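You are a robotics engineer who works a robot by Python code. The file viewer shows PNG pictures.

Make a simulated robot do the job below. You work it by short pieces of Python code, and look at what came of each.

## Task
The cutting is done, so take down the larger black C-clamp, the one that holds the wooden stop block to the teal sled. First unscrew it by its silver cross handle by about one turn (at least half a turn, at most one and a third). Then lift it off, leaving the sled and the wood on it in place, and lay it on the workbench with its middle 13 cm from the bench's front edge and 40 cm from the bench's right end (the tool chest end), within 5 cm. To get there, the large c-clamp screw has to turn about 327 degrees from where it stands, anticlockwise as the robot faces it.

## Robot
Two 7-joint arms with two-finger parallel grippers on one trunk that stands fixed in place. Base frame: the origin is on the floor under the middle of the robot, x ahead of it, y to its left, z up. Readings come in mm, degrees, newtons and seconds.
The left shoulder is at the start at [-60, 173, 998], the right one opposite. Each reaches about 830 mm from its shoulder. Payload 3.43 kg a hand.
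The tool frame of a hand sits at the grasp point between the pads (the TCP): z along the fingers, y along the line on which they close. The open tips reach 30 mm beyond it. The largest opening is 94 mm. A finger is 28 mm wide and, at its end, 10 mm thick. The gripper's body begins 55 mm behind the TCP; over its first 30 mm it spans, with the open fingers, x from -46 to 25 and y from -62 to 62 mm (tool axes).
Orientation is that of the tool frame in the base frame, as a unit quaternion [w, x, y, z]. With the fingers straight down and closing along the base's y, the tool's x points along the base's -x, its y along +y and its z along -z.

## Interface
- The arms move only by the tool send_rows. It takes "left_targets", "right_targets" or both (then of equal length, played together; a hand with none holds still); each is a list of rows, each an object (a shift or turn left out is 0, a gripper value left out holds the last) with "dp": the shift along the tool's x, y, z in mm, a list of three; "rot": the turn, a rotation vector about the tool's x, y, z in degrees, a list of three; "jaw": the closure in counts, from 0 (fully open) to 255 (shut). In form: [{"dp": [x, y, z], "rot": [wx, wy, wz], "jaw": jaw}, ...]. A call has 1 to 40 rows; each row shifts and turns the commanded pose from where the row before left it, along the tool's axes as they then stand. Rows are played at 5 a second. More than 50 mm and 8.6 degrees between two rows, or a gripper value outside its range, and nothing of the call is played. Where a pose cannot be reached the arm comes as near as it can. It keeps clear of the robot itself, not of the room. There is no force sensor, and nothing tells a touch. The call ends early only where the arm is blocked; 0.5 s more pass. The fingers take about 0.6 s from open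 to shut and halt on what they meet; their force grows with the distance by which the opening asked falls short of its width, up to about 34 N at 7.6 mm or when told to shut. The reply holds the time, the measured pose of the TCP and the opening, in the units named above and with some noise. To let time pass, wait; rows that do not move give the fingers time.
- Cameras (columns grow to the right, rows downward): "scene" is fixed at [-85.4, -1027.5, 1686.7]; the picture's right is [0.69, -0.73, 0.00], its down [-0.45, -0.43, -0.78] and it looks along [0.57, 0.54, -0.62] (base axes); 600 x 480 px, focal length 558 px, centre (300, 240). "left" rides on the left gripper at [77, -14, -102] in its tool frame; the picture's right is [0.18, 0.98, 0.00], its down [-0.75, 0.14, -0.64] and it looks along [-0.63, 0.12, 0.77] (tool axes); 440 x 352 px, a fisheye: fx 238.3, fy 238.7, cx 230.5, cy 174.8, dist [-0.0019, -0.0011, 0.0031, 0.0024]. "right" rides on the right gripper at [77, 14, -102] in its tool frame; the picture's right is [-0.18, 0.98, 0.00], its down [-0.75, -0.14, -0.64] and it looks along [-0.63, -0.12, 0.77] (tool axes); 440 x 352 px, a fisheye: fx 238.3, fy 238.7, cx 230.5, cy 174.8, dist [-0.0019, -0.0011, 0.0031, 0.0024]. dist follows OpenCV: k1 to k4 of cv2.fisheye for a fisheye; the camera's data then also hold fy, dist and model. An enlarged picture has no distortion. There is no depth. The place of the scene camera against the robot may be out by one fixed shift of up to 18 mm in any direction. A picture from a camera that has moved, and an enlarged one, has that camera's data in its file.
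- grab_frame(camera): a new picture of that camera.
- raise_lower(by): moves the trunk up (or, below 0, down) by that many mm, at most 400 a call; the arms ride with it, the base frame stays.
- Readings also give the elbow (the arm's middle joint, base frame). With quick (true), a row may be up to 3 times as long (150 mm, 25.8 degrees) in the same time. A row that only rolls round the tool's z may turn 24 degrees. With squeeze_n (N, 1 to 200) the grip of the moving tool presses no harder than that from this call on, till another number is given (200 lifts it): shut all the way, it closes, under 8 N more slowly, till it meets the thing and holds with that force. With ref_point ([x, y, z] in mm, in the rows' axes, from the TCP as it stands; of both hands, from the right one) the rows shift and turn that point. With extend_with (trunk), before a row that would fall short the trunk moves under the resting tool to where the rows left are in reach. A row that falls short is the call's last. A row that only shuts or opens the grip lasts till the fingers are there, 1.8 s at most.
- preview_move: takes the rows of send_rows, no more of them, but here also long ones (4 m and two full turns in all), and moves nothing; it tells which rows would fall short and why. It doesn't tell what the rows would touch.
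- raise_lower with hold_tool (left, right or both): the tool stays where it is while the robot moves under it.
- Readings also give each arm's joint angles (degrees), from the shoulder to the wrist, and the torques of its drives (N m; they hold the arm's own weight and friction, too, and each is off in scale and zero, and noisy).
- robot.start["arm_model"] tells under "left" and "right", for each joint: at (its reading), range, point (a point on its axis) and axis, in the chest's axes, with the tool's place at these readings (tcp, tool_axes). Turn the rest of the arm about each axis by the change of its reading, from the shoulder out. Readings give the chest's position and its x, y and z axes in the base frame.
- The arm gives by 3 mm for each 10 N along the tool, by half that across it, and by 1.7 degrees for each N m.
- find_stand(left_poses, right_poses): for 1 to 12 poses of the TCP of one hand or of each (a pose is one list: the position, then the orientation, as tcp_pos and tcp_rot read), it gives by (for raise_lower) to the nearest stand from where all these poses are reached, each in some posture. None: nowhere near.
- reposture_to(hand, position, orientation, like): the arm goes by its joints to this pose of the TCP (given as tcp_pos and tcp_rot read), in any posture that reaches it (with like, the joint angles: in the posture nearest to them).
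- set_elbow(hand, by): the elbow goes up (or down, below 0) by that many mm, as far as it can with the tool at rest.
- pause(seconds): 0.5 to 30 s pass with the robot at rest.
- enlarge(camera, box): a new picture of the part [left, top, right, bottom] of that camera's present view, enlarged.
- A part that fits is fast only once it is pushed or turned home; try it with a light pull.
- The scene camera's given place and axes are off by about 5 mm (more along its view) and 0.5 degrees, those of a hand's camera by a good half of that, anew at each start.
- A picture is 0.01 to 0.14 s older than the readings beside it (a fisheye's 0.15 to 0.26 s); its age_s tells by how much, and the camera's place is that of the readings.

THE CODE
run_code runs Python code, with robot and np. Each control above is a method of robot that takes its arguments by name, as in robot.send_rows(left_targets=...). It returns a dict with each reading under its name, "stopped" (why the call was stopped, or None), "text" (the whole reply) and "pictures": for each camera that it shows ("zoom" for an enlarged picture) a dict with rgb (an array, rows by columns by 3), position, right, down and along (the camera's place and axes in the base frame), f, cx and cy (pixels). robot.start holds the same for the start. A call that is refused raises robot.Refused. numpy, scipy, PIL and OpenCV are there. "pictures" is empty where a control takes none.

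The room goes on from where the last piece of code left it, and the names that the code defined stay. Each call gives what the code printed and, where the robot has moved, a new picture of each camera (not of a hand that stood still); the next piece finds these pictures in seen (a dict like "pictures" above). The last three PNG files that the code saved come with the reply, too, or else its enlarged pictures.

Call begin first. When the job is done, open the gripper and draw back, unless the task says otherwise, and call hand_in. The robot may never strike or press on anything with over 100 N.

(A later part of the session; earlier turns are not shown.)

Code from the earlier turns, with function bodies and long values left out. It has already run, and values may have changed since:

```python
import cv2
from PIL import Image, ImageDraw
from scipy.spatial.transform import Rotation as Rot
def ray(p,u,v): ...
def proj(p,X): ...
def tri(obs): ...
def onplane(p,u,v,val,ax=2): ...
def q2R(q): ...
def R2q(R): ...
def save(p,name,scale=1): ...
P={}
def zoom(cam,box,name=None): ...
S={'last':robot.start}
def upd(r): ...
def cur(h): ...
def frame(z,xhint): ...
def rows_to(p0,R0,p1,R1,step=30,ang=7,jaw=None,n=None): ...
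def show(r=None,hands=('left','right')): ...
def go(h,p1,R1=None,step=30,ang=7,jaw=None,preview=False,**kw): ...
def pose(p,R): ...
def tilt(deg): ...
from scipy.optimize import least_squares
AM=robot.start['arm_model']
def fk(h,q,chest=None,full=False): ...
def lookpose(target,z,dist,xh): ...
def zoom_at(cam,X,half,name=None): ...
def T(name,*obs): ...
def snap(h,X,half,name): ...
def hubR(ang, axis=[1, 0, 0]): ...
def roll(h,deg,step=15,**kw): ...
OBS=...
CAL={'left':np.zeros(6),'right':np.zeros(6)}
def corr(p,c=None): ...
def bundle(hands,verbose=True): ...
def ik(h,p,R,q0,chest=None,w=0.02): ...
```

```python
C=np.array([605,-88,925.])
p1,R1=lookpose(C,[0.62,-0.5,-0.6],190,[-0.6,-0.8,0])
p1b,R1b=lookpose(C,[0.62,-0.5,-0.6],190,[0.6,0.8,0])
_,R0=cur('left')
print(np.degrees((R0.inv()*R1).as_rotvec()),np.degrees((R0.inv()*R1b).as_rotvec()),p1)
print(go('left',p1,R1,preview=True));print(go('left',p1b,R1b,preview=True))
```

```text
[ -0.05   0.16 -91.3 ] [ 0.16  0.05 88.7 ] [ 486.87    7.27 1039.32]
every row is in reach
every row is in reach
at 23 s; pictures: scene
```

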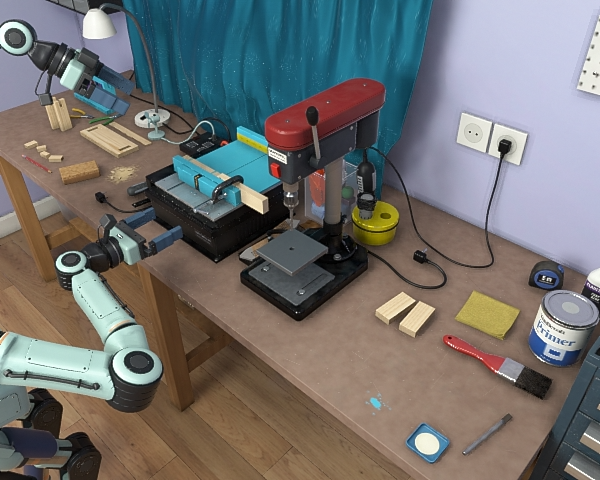

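```python
go('left',p1b,R1b);show(hands=['left']);snap('left',[600,-88,920],70,'l3')
p2,R2=lookpose(C,[0.55,-0.4,-0.73],160,[0.3,-0.2,1])
go('left',p2,R2);show(hands=['left']);snap('left',[600,-88,920],75,'l4')
p3,R3=lookpose(np.array([600,-89,945.]),tilt(45),120,[0,0,1])
go('left',p3,R3);show(hands=['left']);snap('left',[600,-88,920],80,'l5');
```

```text
t 25.8 stopped None chest [-89.4, -1.4, 1003.6] [0.9894, 0.0, -0.1454]
left [485.5, 10.1, 1038.1] x [ 0.62  0.78 -0.02] z [ 0.62 -0.5  -0.6 ] w 94.1 
   q [5.3, 19.9, 30.3, 100.4, -28.9, 13.7, -95.3] tq [-4.13, -13.97, 4.53, -5.34, 0.09, -1.04, -0.04] elb [121.8, 267.3, 1254.0]
t 29.0 stopped None chest [-89.4, -1.4, 1003.6] [0.9894, 0.0, -0.1454]
left [517.9, -25.4, 1044.0] x [ 0.6  -0.41  0.68] z [ 0.55 -0.4  -0.73] w 94.1 
   q [4.0, 33.8, 44.5, 81.7, -54.0, 39.9, -164.9] tq [-5.65, -14.94, 5.48, -5.32, -0.03, -0.74, -0.02] elb [176.4, 248.9, 1208.9]
t 30.8 stopped None chest [-89.3, -1.3, 1003.6] [0.9894, 0.0, -0.1455]
left [515.6, -89.6, 1031.1] x [ 0.7  -0.    0.71] z [ 0.71  0.01 -0.7 ] w 94.1 
   q [-26.9, 41.2, 21.2, 75.5, -79.4, 56.2, -106.7] tq [-6.51, -16.01, 3.67, -5.59, -0.7, -0.19, 0.02] elb [183.5, 138.3, 1212.8]
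at 31 s; pictures: scene, right, left, 067_zoom.png, 070_zoom.png, 073_zoom.png
```

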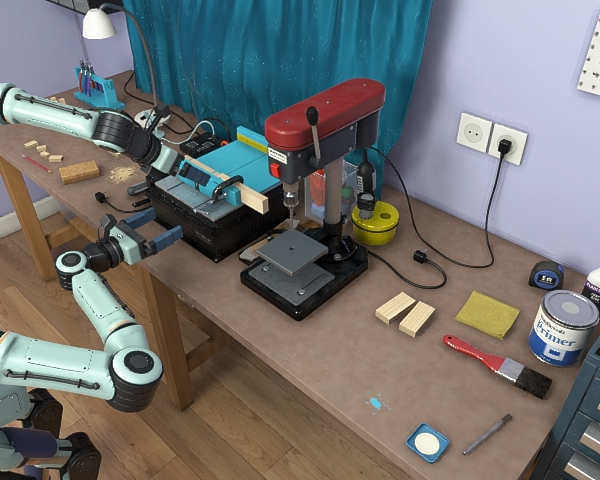

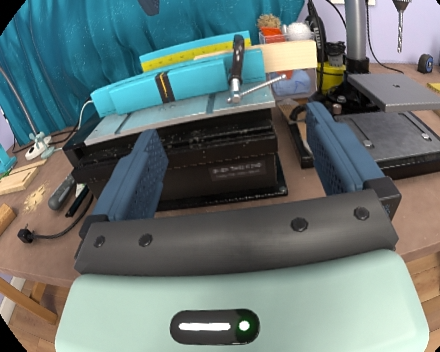

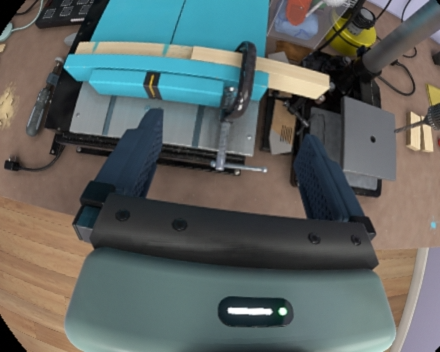

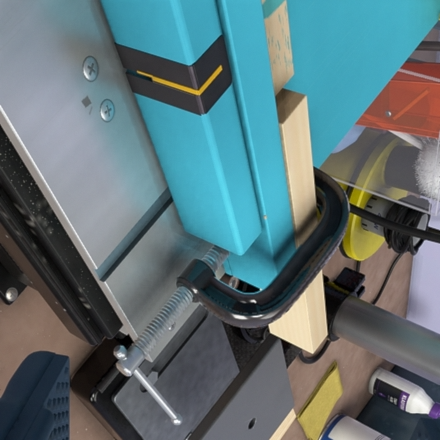

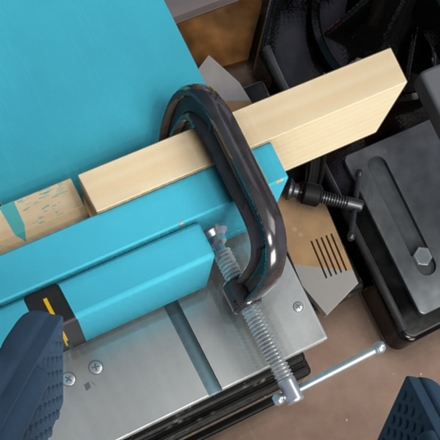

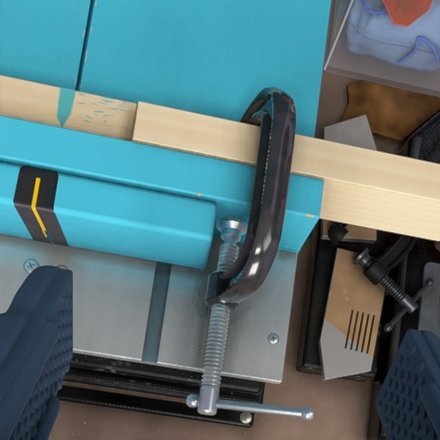

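```python
def grid(p,name,scale=2.5,step=20,pts=None,lines=None,g=True):
    im=Image.fromarray(p['rgb']).resize((int(p['rgb'].shape[1]*scale),int(p['rgb'].shape[0]*scale)),Image.LANCZOS)
    d=ImageDraw.Draw(im)
    if g:
        for u in range(0,p['rgb'].shape[1],step):
            d.line([(u*scale,0),(u*scale,8)],fill=(255,255,0));d.text((u*scale+2,8),str(u),fill=(255,255,0))
        for v in range(0,p['rgb'].shape[0],step):
            d.line([(0,v*scale),(8,v*scale)],fill=(255,255,0));d.text((10,v*scale-4),str(v),fill=(255,255,0))
    c=corr(p,CAL[p['hand']]+p.get('dv',0)) if 'hand' in p else p
    for X in (pts if pts is not None else []):
        u,v=proj(c,X)*scale;d.ellipse([u-3,v-3,u+3,v+3],outline=(255,0,0),width=2)
    for Ln in (lines or []):
        d.line([tuple(proj(c,X)*scale) for X in Ln],fill=(0,255,0),width=1)
    im.save(name)
grid(P['l3'],'a.png');grid(P['l4'],'b.png');grid(P['l5'],'c.png')
```

```text
at 31 s; pictures: a.png, b.png, c.png
```

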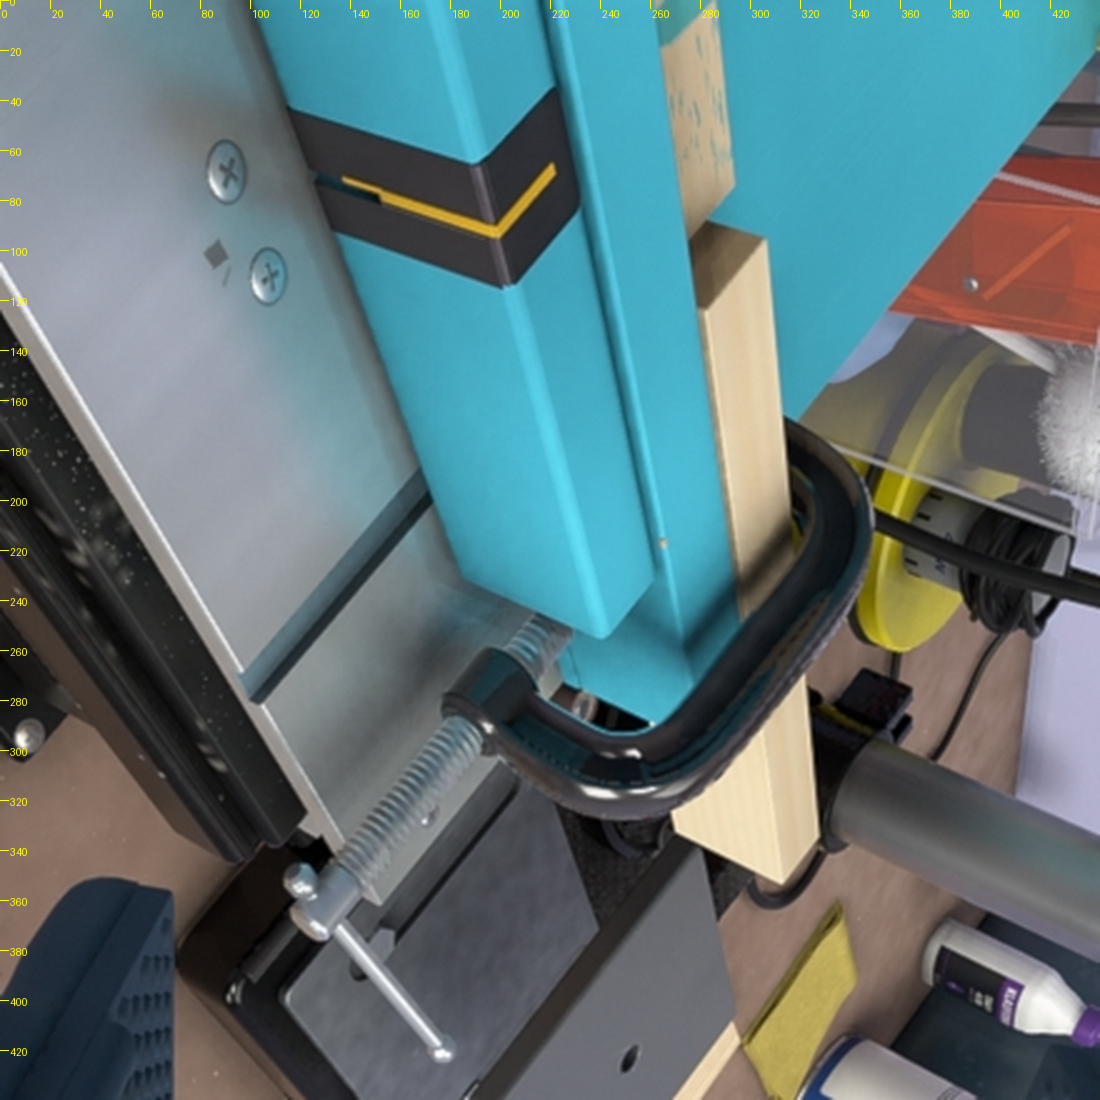

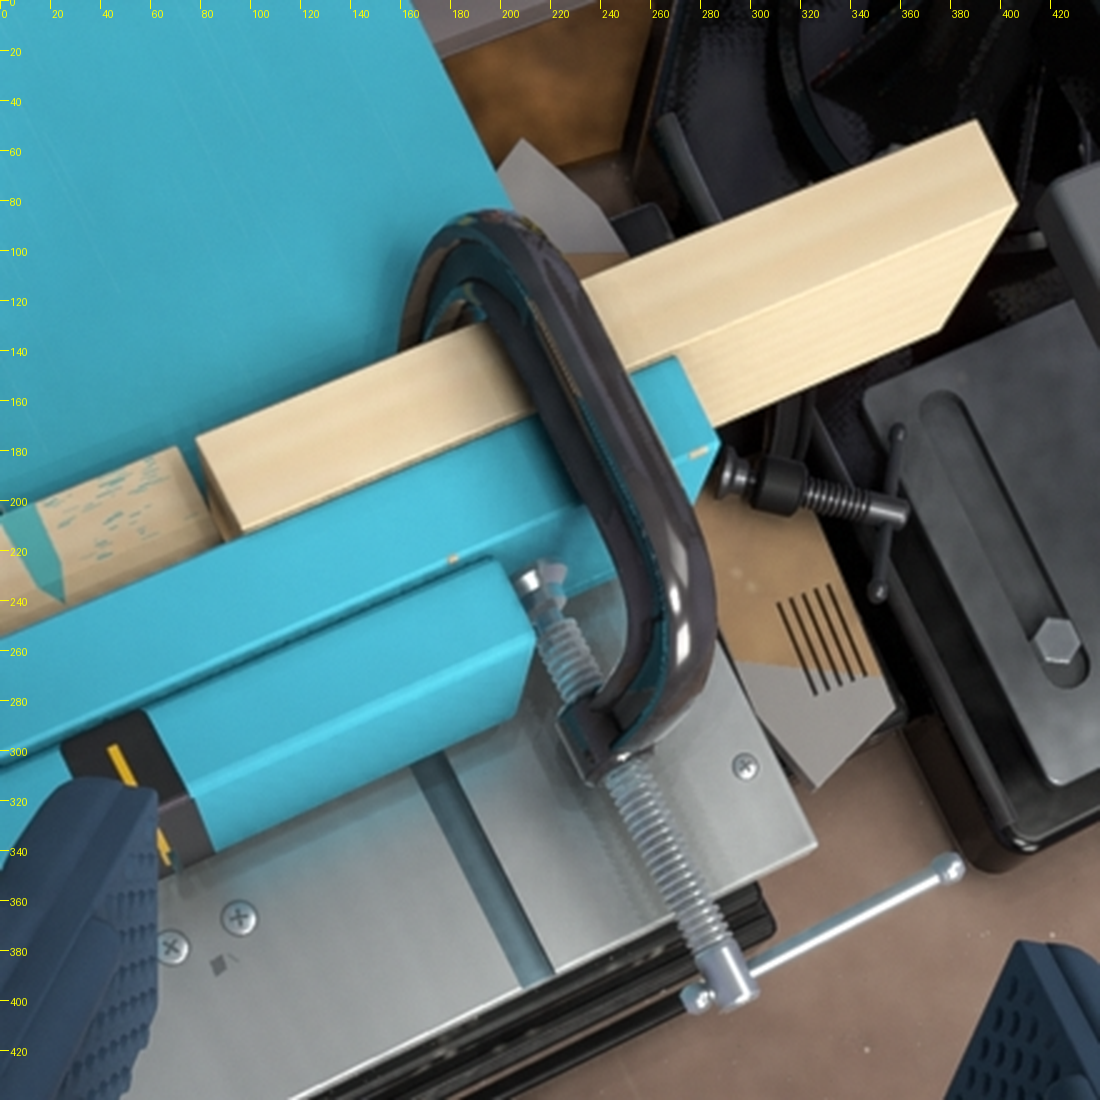

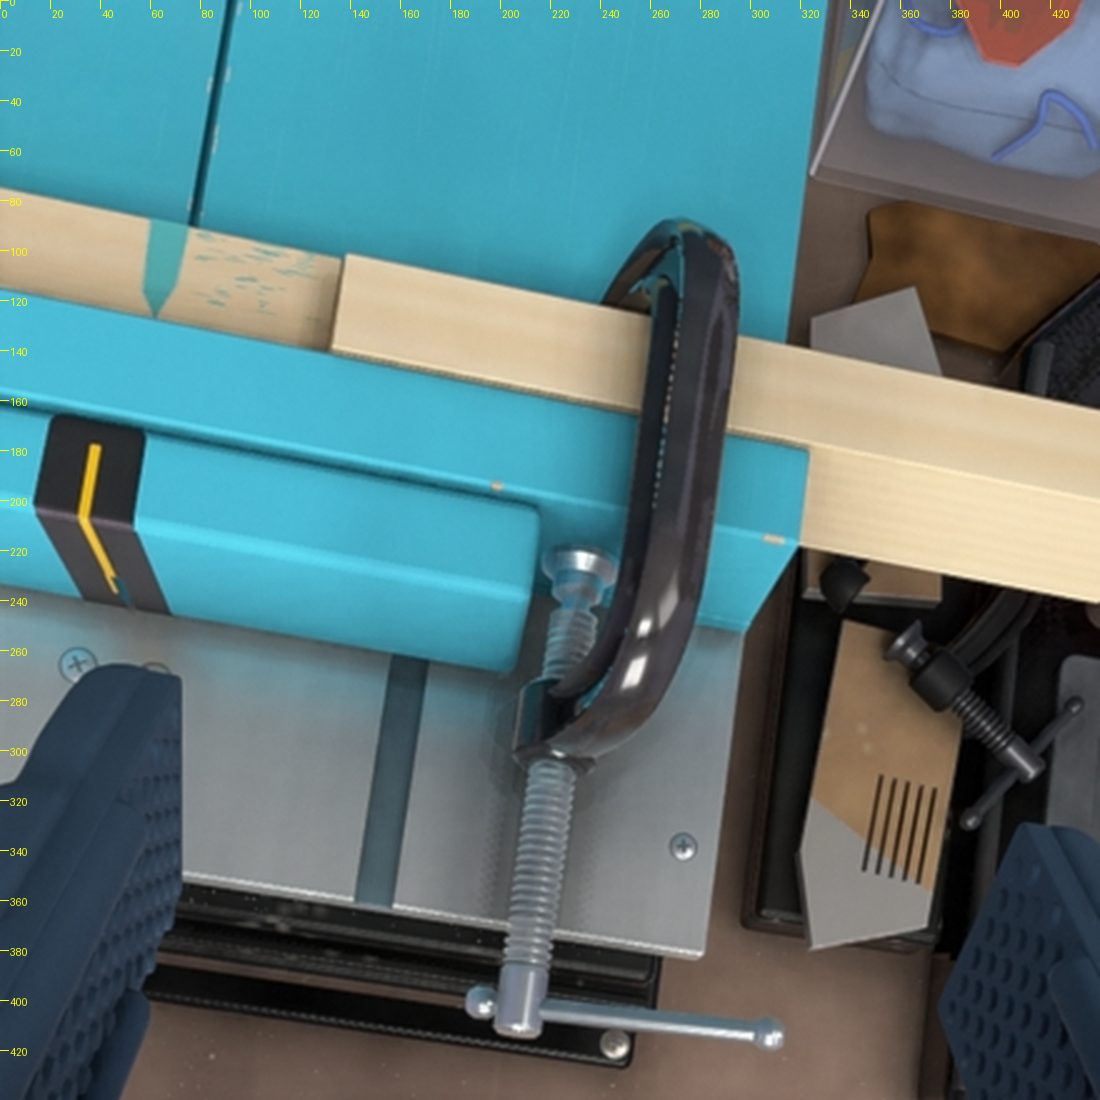

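```python
def s(u,v): return (u/2.5,v/2.5)
OBS['A'].update(l3=s(442,1049),l4=s(949,868),l5=s(768,1034))
OBS['B'].update(l3=s(300,880),l4=s(696,998),l5=s(481,1002))
OBS['hub'].update(l3=s(310,922),l4=s(738,1000),l5=s(518,1031))
OBS['tc'].update(l3=s(379,903),l4=s(816,846),l5=s(704,952))
OBS['fc'].update(l4=s(720,440),l5=s(799,545))
OBS.pop('slot')
OBS['scr1']={'l2z':s(935,396),'l3':s(226,172),'l4':s(171,947),'l5':s(78,664)}
OBS['scr2']={'l2z':s(853,411),'l3':s(268,276),'l4':s(239,917),'r6':(33,330)}
OBS['scr3']={'l4':s(745,766),'l5':s(683,846),'r6':(318,296),'r2z':s(362,423)}
OBS['chip1']={'l2z':s(609,725),'l3':s(663,543),'l4':s(453,558),'l5':s(497,486),'r2z':s(672,722)}
OBS['chip2']={'l4':s(698,454),'l5':s(773,539),'r2z':s(368,777),'r6':(301,142)}
OBS['blkL_back']={'l3':s(767,238),'l4':s(196,438),'l5':s(346,254)}
OBS['blkL_front']={'l3':s(706,308),'l4':s(243,531),'l5':s(332,349),'r6':(94,172)}
OBS['blkR_back']={'l3':s(820,837),'l4':s(976,119),'l2z':s(285,811)}
OBS['blkR_front']={'l3':s(781,885),'l4':s(1018,203),'l2z':s(248,790)}
OBS['guard']={'l3':s(604,636),'l4':s(534,632),'l5':s(531,598)}
OBS['yel']={'l3':s(555,165),'l4':s(112,746),'l5':s(96,445),'l2z':s(903,680)}
XP=bundle(['right','left'])
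def cc(n): p=P[n];return corr(p,CAL[p['hand']]+p.get('dv',0))
# screw axis: points on the axis seen in several views -> planes
def plane(n,uv1,uv2):
    o,d1=ray(cc(n),*uv1);_,d2=ray(cc(n),*uv2);nn=np.cross(d1,d2);nn/=np.linalg.norm(nn);return o,nn
def line_from(pls):
    N=np.array([n for o,n in pls]);u,sv,vt=np.linalg.svd(N);d=vt[-1];d*=np.sign(d[0])
    A=np.vstack([N,[1,0,0]]);b=np.array([n@o for o,n in pls]+[600]);X=np.linalg.lstsq(A,b,rcond=None)[0]
    return X,d,A@X-b,N@d
print('axis',line_from([plane('l5',s(520,1000),s(575,615)),plane('l4',s(728,975),s(556,630)),plane('l3',s(325,905),s(540,640)),plane('l2z',s(310,422),s(525,606))]))
```

```text
big tc r5 [ 3.21 -0.26]
right [-2.83 -2.01  1.44  0.06 -0.16  0.03]
left [ 2.26 -1.22 -4.4   0.19  0.27  0.32]
  l2z [ 0.77  0.4   0.12 -0.03  0.09  0.06]
  l3 [ 0.08  0.08 -0.11 -0.    0.   -0.06]
  l4 [-0.77 -0.99  0.5   0.14 -0.04 -0.01]
  l5 [ 0.05  0.44 -0.75 -0.08 -0.02  0.04]
  r2z [-0.05 -0.24  0.27  0.01  0.04  0.03]
  r3 [ 0.25 -0.13 -0.3   0.03 -0.02 -0.01]
  r4 [-0.39 -0.21  0.11 -0.   -0.05  0.1 ]
  r5 [-0.85  0.11  0.07 -0.03 -0.08 -0.09]
  r6 [ 0.89  0.35 -0.07 -0.    0.09 -0.03]
A [ 530.68 -136.01  921.43]
hub [526.68 -90.17 908.45]
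B [531.08 -82.77 906.41]
tc [ 550.92 -128.04  889.43]
fc [ 621.51 -128.85  931.67]
scr1 [589.33   6.67 891.35]
scr2 [588.9   -8.39 891.34]
scr3 [ 572.45 -120.8   890.43]
chip1 [621.23 -71.92 931.56]
chip2 [ 621.12 -123.64  931.29]
blkL_back [657.96 -39.46 933.94]
blkL_front [640.44 -39.59 932.81]
blkR_back [ 658.58 -206.54  931.88]
blkR_front [ 640.58 -206.36  931.65]
guard [604.16 -80.87 927.4 ]
yel [615.88  -1.51 930.28]
cost 45.14606941338861
axis (array([600.  , -90.64, 908.17]), array([ 1.  , -0.01, -0.01]), array([ 0.24, -0.32,  0.  ,  0.11, -0.  ]), array([ 0., -0., -0.,  0.]))
at 31 s; pictures: none, as the robot has not moved
```

```python
def yzline(n,uv1,uv2,x=630):
    o,nn=plane(n,uv1,uv2)
    k=nn@o-nn[0]*x; m=np.hypot(nn[1],nn[2])
    return nn[1]/m,nn[2]/m,k/m,nn[0]
lines={'l5L':yzline('l5',s(650,320),s(631,540)),'l5R':yzline('l5',s(738,335),s(716,540)),
'l4L':yzline('l4',s(492,330),s(590,520)),'l4R':yzline('l4',s(582,281),s(672,460)),
'l3in':yzline('l3',s(795,567),s(690,690)),'l3out':yzline('l3',s(838,625),s(735,755)),
'l2in':yzline('l2z',s(500,758),s(570,812)),'l2out':yzline('l2z',s(460,813),s(530,853)),
'scout':yzline('s_clamp' if False else 'r6',(258,105),(255,150))}
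im=Image.new('RGB',(900,900),'white');d=ImageDraw.Draw(im)
def px(y,z): return (450+(-y-100)*12,450-(z-935)*12)
for y in range(-135,-60,5): d.line([px(y,890),px(y,980)],fill=(230,230,230));d.text((px(y,0)[0],5),str(y),fill='black')
for z in range(900,975,5): d.line([px(-140,z),px(-60,z)],fill=(230,230,230));d.text((5,px(0,z)[1]),str(z),fill='black')
cols=['red','red','blue','blue','green','green','orange','orange','purple']
for (n,(a,b,k,e)),c in zip(lines.items(),cols):
    print(n,a,b,k,e);p0=np.array([-100,945.]);p0=p0-np.array([a,b])*(a*p0[0]+b*p0[1]-k);t=np.array([-b,a])
    d.line([px(*(p0-60*t)),px(*(p0+60*t))],fill=c)
u,v=px(-90.4,908.3);d.ellipse([u-50,v-50,u+50,v+50],outline='black');d.line([px(-129,932),px(-60,932)],fill='black')
im.save('a.png')
```

```text
l5L 0.9931213870802169 -0.11708932711338803 -205.09772904529748 -0.04529787541779619
l5R 0.9856031037446028 -0.16907549168642286 -268.5552684409953 -0.018966524775562342
l4L 0.9304903081792855 -0.36631651120911607 -433.12937556503806 -0.006692125186916917
l4R 0.9051061612323708 -0.425185649921539 -503.3778277361918 0.002002113434240982
l3in 0.5658422640535155 -0.8245135124488815 -830.697811866289 0.03894774854021405
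l3out 0.506538152898064 -0.8622175477561435 -875.1300287265819 0.013313621649160633
l2in -0.5356940275195424 0.8444121676526765 845.8878328527284 -0.0369764810652942
l2out -0.4269133150570134 0.9042925530087215 906.2768699270237 0.011273039953855946
scout 0.974935877721691 0.22248603176612206 103.18806392067236 0.06254604609209238
at 31 s; pictures: a.png
```

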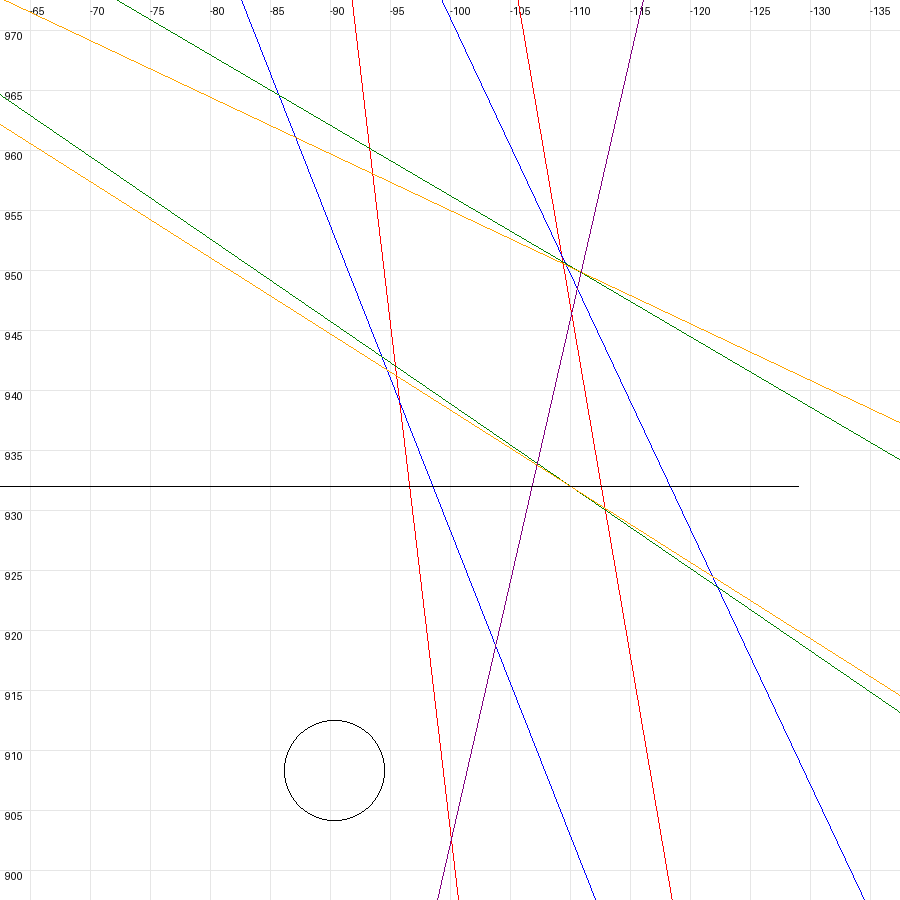

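```python
lam=np.radians(18.5)
O=np.array([0,-90.4,908.3]);U=np.array([0,-np.sin(lam),np.cos(lam)]);Nn=np.array([0,np.cos(lam),np.sin(lam)]);EX=np.array([1.,0,0])
def CP(x,u,n=0): return O+x*EX+u*U+n*Nn
def rect(p,f,xr,ur,sc=6,step=10):
    xs=np.arange(xr[0],xr[1],1/sc);us=np.arange(ur[1],ur[0],-1/sc)
    XX,UU=np.meshgrid(xs,us);W=f(XX[...,None],UU[...,None])-p['position']
    mx=p['cx']+p['f']*(W@p['right'])/(W@p['along']);my=p['cy']+p['f']*(W@p['down'])/(W@p['along'])
    im=Image.fromarray(cv2.remap(p['rgb'],(mx-.5).astype('f'),(my-.5).astype('f'),cv2.INTER_CUBIC));d=ImageDraw.Draw(im,'RGBA')
    for x in range(int(np.ceil(xr[0]/step)*step),int(xr[1]),step): d.line([((x-xr[0])*sc,0),((x-xr[0])*sc,im.height)],fill=(255,255,0,90));d.text(((x-xr[0])*sc+2,2),str(x),fill=(255,0,0))
    for u in range(int(np.ceil(ur[0]/step)*step),int(ur[1]),step): d.line([(0,(ur[1]-u)*sc),(im.width,(ur[1]-u)*sc)],fill=(255,255,0,90));d.text((2,(ur[1]-u)*sc),str(u),fill=(255,0,0))
    return im
ims=[rect(cc(n),CP,(515,695),(-20,60)) for n in ('l3','l2z')]
out=Image.new('RGB',(ims[0].width,ims[0].height*2));out.paste(ims[0],(0,0));out.paste(ims[1],(0,ims[0].height));out.save('a.png')
# scene camera offset
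sc=dict(P['s_clamp'])
so={'A':(169,350),'hub':(88,333),'tc':(205,384),'scr3':(233,354),'scr1':(69,219),'scr2':(91,233),'chip2':(321,222),'blkR_front':(495,276),'blkR_back':(527,257),'blkL_back':(256,109),'yel':(121,122)}
def f(x):
    q=dict(sc);q['position']=sc['position']+x[:3];dR=Rot.from_rotvec(np.radians(x[3:]))
    for k in ('right','down','along'): q[k]=dR.apply(sc[k])
    return np.concatenate([np.concatenate([proj(q,XP[n])-uv for n,uv in so.items()])/1.5,x[:3]/12,x[3:]/.5])
sol=least_squares(f,np.zeros(6));print(sol.x,sol.fun)
SCAL=sol.x
def scorr(p):
    q=dict(p);q['position']=p['position']+SCAL[:3];dR=Rot.from_rotvec(np.radians(SCAL[3:]))
    for k in ('right','down','along'): q[k]=dR.apply(p[k])
    return q
rect(scorr(sc),CP,(515,695),(-20,60)).save('b.png')
```

```text
[ -6.81  -5.34 -14.89   0.82   0.24   0.01] [-0.68 -1.    1.75  1.23 -0.76  0.4   0.15 -0.99  0.98 -0.46  0.43 -0.87
 -0.85 -0.38  0.31  1.04  0.99  0.97 -1.78 -0.52 -0.6   0.54 -0.57 -0.45
 -1.24  1.64  0.48  0.02]
at 31 s; pictures: a.png, b.png
```

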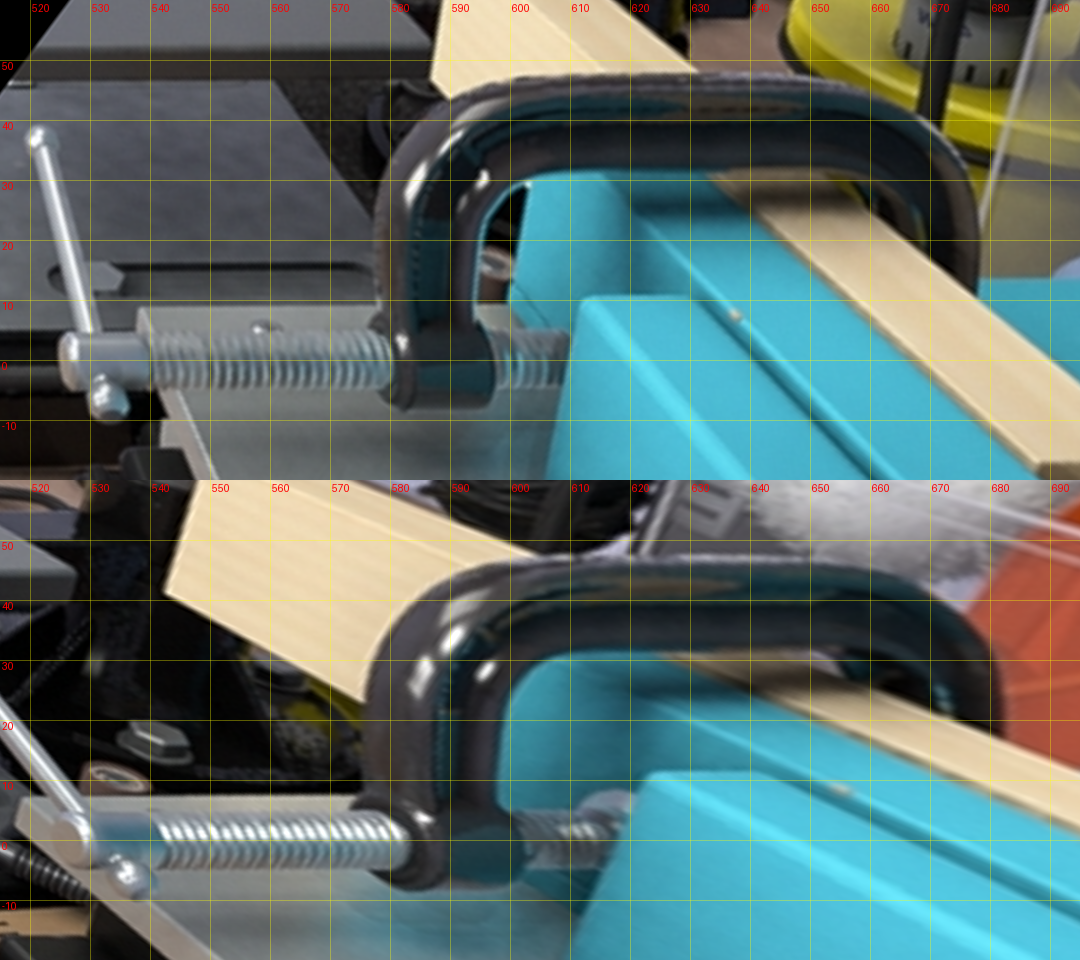

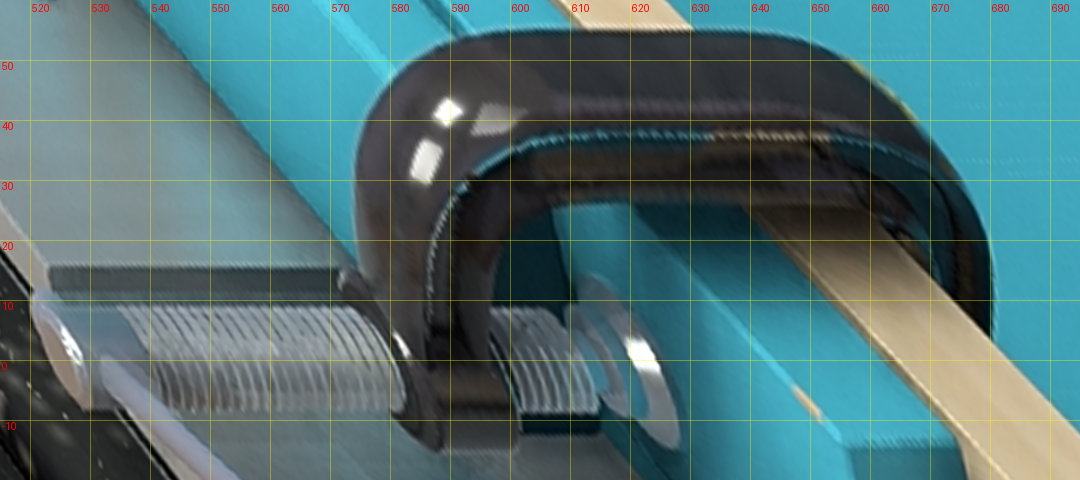

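```python
print('sled edge',onplane(cc('l5'),*s(825,20),896),onplane(cc('l5'),*s(787,338),896),onplane(cc('l4'),*s(412,5),896),onplane(cc('l4'),*s(510,205),896))
P['s_before']=zoom('scene',[150,115,300,235])
upd(robot.raise_lower(by=58,hold_tool='both'));show()
print(fk('left',S['last']['left_joint angles'],full=True)[2][1],S['last']['trunk travel left (down, up)'])
def holdpose(t,tip=(604,26),back=0):
    a=np.radians(t);z=np.sin(a)*EX-np.cos(a)*U
    return CP(*tip)-(30+back)*z,frame(z,U)
for t in (35,40,45):
    p,R=holdpose(t);q,e=ik('left',p,R,np.array(S['last']['left_joint angles']));print(t,p,q,e)
    q,e=ik('left',p+[0,0,70],R,q);print('   lifted',q,e)
```

```text
sled edge [ 761.98 -128.15  896.  ] [ 686.04 -128.45  896.  ] [ 747.42 -129.23  896.  ] [ 700.52 -128.6   896.  ]
t 32.6 stopped None chest [-53.1, -0.1, 1061.5] [0.9972, 0.0, -0.0753]
left [515.0, -89.8, 1029.2] x [ 0.7  -0.    0.71] z [ 0.71  0.01 -0.7 ] w 94.1 
   q [-25.4, 42.8, 18.3, 90.2, -86.7, 50.6, -90.8] tq [-5.43, -15.94, 3.81, -5.61, -0.56, 0.06, -0.04] elb [209.1, 139.9, 1279.0]
right [419.8, -88.2, 915.5] x [-0.  0.  1.] z [ 1. -0.  0.] w 94.2 
   q [56.2, 97.9, 60.3, 137.7, -32.9, -86.5, 83.5] tq [-3.31, -8.14, 5.8, 3.35, -1.11, 0.31, -0.12] elb [169.2, -384.8, 898.8]
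[ -23.19  173.3  1059.24] [-333.0, 2.0]
35 [ 586.79 -106.45  956.26] [ -28.1    71.19   19.12   46.93  -78.49   68.63 -124.17] 0.03332493291404739
   lifted [ -30.69   68.59   21.23   39.39  -75.88   74.95 -132.52] 0.007133358999932865
40 [ 584.72 -105.94  954.75] [ -28.4    67.68   15.86   56.19  -82.74   63.51 -116.06] 0.021279635412049715
   lifted [ -30.17   63.84   18.43   51.15  -79.24   69.   -124.23] 0.004433630396395431
45 [ 582.79 -105.38  953.07] [ -29.2    65.24   12.69   63.49  -88.15   59.42 -107.89] 0.013706479975188935
   lifted [ -30.46   60.58   15.58   59.83  -83.75   64.09 -116.51] 0.003846441619350014
at 33 s; pictures: scene, 075_zoom.png
```

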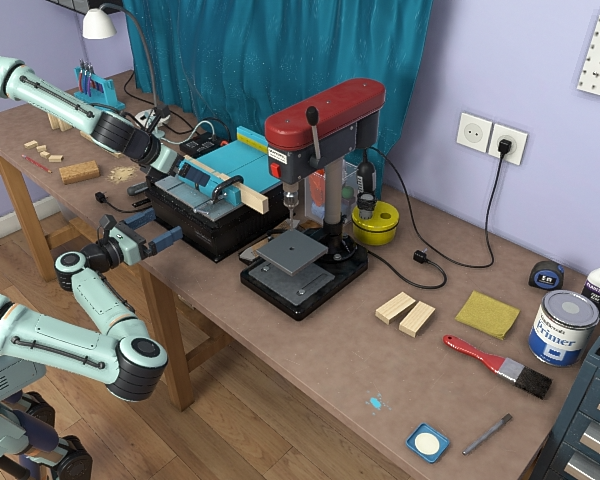

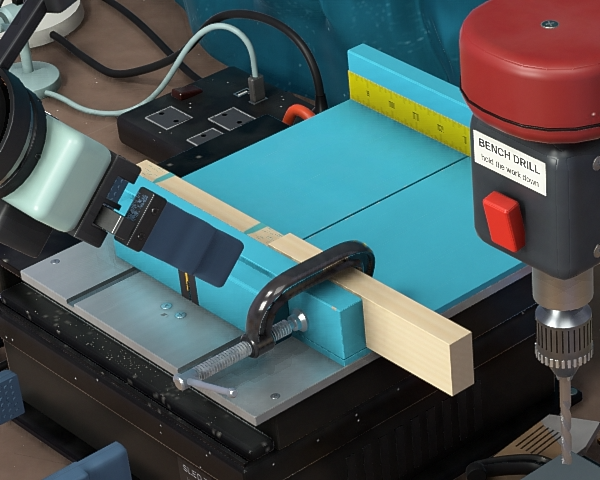

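```python
def J(w): return int(round(255*(1-w/94.1)))
pH,RH=holdpose(37);pPre,_=holdpose(37,back=45)
go('left',pPre,RH,step=15,ang=4,jaw=J(40));show(hands=['left'])
AX=np.array([0,-90.3,908.4])
go('right',AX+[465,0,0],hubR(90),step=15,jaw=J(30));show(hands=['right'])
roll('right',74.2,step=10);show(hands=['right'])
print(robot.preview_move(right_targets=[{'rot':[0,0,-327/33]}]*33)['text'])
snap('left',[600,-98,930],80,'l6');
```

```text
t 34.1 stopped None chest [-53.1, 0.1, 1061.6] [0.9972, 0.0, -0.075]
left [559.1, -117.4, 991.4] x [ 0.8  -0.19  0.57] z [ 0.6   0.25 -0.76] w 40.2 
   q [-31.3, 64.1, 16.9, 56.6, -77.2, 68.9, -119.1] tq [-6.43, -18.92, 2.48, -5.25, -0.8, -0.11, -0.02] elb [243.1, 53.4, 1200.6]
t 35.4 stopped None chest [-53.0, -0.1, 1061.6] [0.9972, 0.0, -0.0751]
right [463.1, -89.6, 910.1] x [ 0. -0.  1.] z [ 1. -0. -0.] w 29.7 
   q [54.2, 97.4, 63.3, 129.6, -30.2, -80.3, 86.1] tq [-3.52, -9.23, 6.52, 3.13, -1.04, 0.25, -0.05] elb [177.9, -380.7, 907.1]
t 37.6 stopped None chest [-53.3, -0.1, 1061.2] [0.9971, 0.0, -0.076]
right [464.4, -90.2, 909.1] x [ 0.   -0.96  0.27] z [1. 0. 0.] w 29.7 
   q [58.3, 106.0, 68.2, 129.3, -32.2, -74.4, 151.5] tq [-2.3, -6.86, 5.31, 4.19, -1.15, 0.42, -0.02] elb [150.3, -367.8, 863.5]
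every row is in reach
at 38 s; pictures: scene, right, left, 083_zoom.png
```

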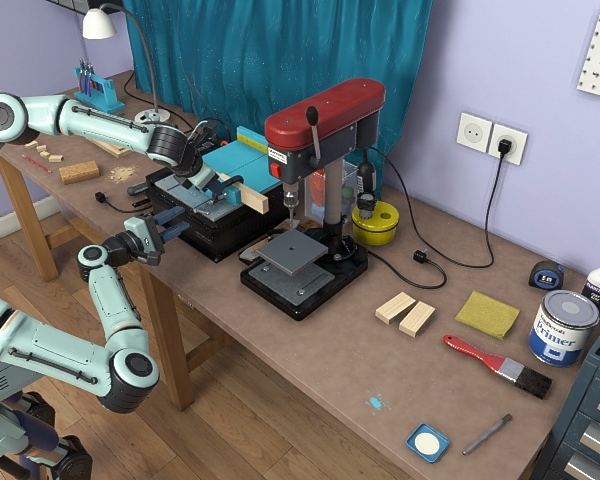

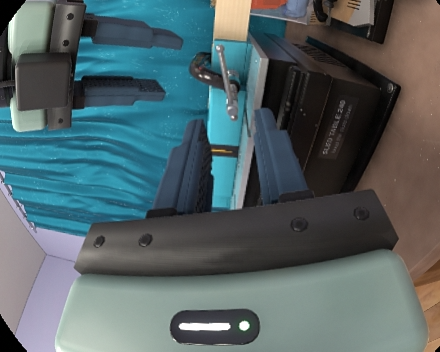

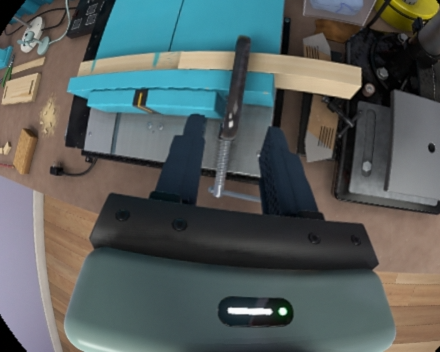

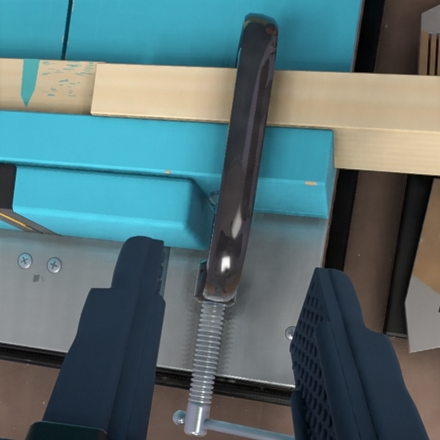

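```python
outl=[(579,5),(579,25),(584,37),(592,43),(603,47),(655,47),(668,41),(677,25),(678,5)]
mid=[(584,5),(584,25),(589,35),(603,42),(655,42),(666,36),(673,22)]
ML=[[CP(x,u,n) for x,u in mid] for n in (-6,6)]+[[CP(527,0),CP(621,0)]]
grid(P['l6'],'a.png',lines=ML,pts=[XP[k] for k in ('A','B','hub','chip1','chip2','scr1','scr2','blkL_back','blkL_front')])
for i in range(9):
    r=roll('right',-327/9,step=7.3)
    p,R=cur('right');print(p,R.as_matrix()[:,2]*57.3,r['right_joint angles'],r['right_elbow'],r['left_tcp_pos'])
```

```text
[464.5 -89.6 908.8] [57.3   0.31  0.11] [53.0, 94.5, 60.8, 129.6, -29.9, -82.0, 127.8] [187.7, -381.5, 924.2] [559.6, -117.3, 991.4]
[466.  -89.9 907.6] [57.3   0.16 -0.16] [45.1, 82.7, 53.4, 129.1, -24.5, -88.4, 104.2] [223.6, -377.6, 989.1] [559.5, -117.4, 991.3]
[465.2 -89.5 908. ] [57.3   0.21 -0.15] [37.0, 73.3, 44.8, 129.3, -19.1, -93.2, 80.1] [244.7, -359.1, 1046.5] [559.1, -117.3, 991.4]
[465.4 -89.1 908.5] [57.3  -0.12 -0.31] [27.4, 66.1, 35.2, 129.2, -12.9, -97.1, 55.3] [264.7, -326.3, 1094.5] [559.1, -117.3, 991.3]
[465.8 -90.6 909.7] [57.3   0.35 -0.34] [17.5, 60.3, 24.6, 129.5, -7.3, -98.4, 30.4] [271.1, -290.4, 1136.4] [559.0, -117.3, 991.4]
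[465.4 -89.7 908.9] [57.3   0.28 -0.08] [6.8, 57.5, 13.6, 129.4, -1.8, -99.6, 4.3] [275.7, -247.6, 1165.7] [559.0, -117.5, 991.4]
[465.6 -88.1 908.8] [57.3   0.32 -0.32] [-4.0, 56.0, 2.8, 129.3, 3.8, -99.0, -22.2] [273.2, -204.6, 1187.4] [559.0, -117.3, 991.4]
[464.5 -90.2 908.9] [57.3   0.49 -0.33] [-14.6, 56.5, -8.4, 129.5, 8.7, -98.1, -48.7] [270.5, -158.6, 1199.2] [559.1, -117.3, 991.4]
[465.8 -89.6 909. ] [57.3   0.33 -0.24] [-25.4, 58.8, -19.4, 129.3, 13.8, -96.0, -75.4] [261.9, -114.7, 1211.2] [559.0, -117.3, 991.4]
at 51 s; pictures: scene, right, a.png
```

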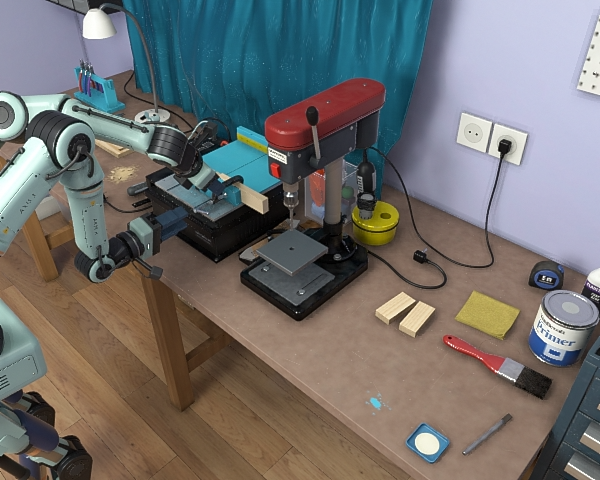

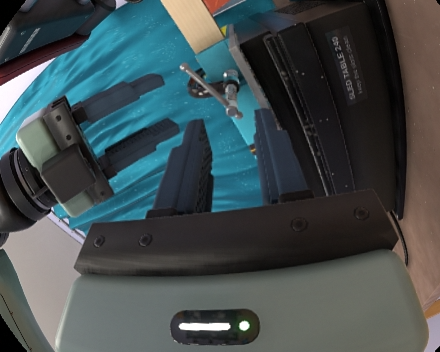

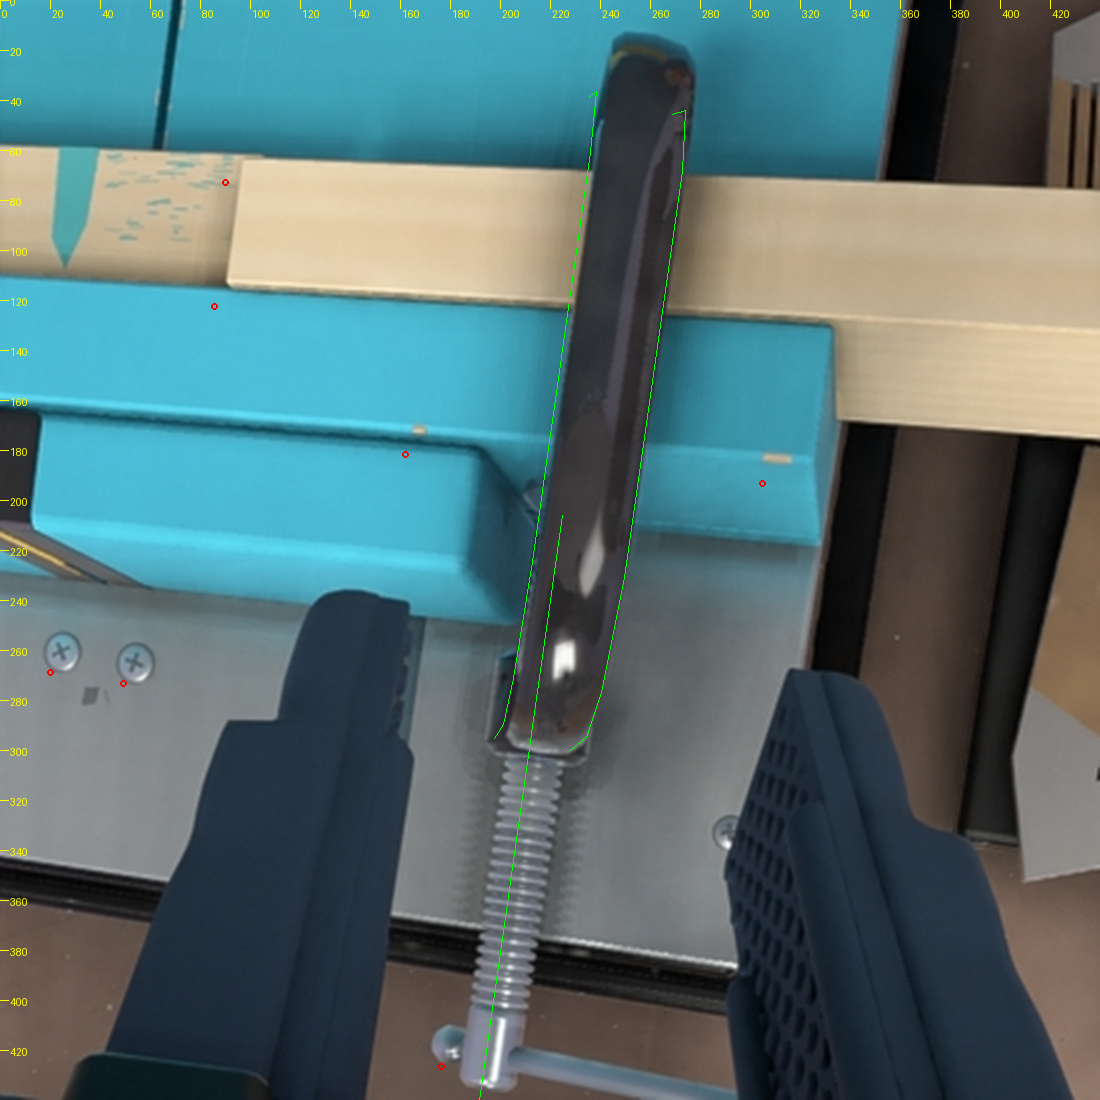

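```python
snap('right',[560,-95,915],60,'r7')
for i in range(3): roll('right',109,step=12)
show()
snap('right',[560,-95,915],60,'r8');snap('left',[600,-98,930],80,'l7')
pts=[XP[k] for k in ('A','B','hub','chip1','chip2','scr1','scr2','scr3','tc','fc','guard','blkL_back','blkL_front')]
grid(P['r7'],'a.png',pts=pts,lines=ML);grid(P['r8'],'b.png',pts=pts,lines=ML);grid(P['l7'],'c.png',pts=pts,lines=ML)
```

```text
t 58.9 stopped None chest [-52.4, 0.9, 1060.8] [0.9973, 0.0, -0.0732]
left [559.0, -117.4, 991.4] x [ 0.8  -0.19  0.57] z [ 0.6   0.25 -0.76] w 40.2 
   q [-31.1, 63.9, 17.1, 57.3, -77.6, 68.8, -118.5] tq [-6.47, -18.83, 2.73, -5.3, -0.7, 0.02, 0.02] elb [244.4, 53.4, 1200.8]
right [465.2, -90.9, 908.0] x [ 0.   -0.96  0.28] z [1. 0. 0.] w 29.7 
   q [58.5, 106.4, 67.7, 129.2, -32.5, -74.5, 151.1] tq [-2.55, -6.94, 5.9, 4.09, -1.17, 0.39, -0.07] elb [154.0, -366.1, 866.6]
at 59 s; pictures: scene, right, a.png, b.png, c.png
```

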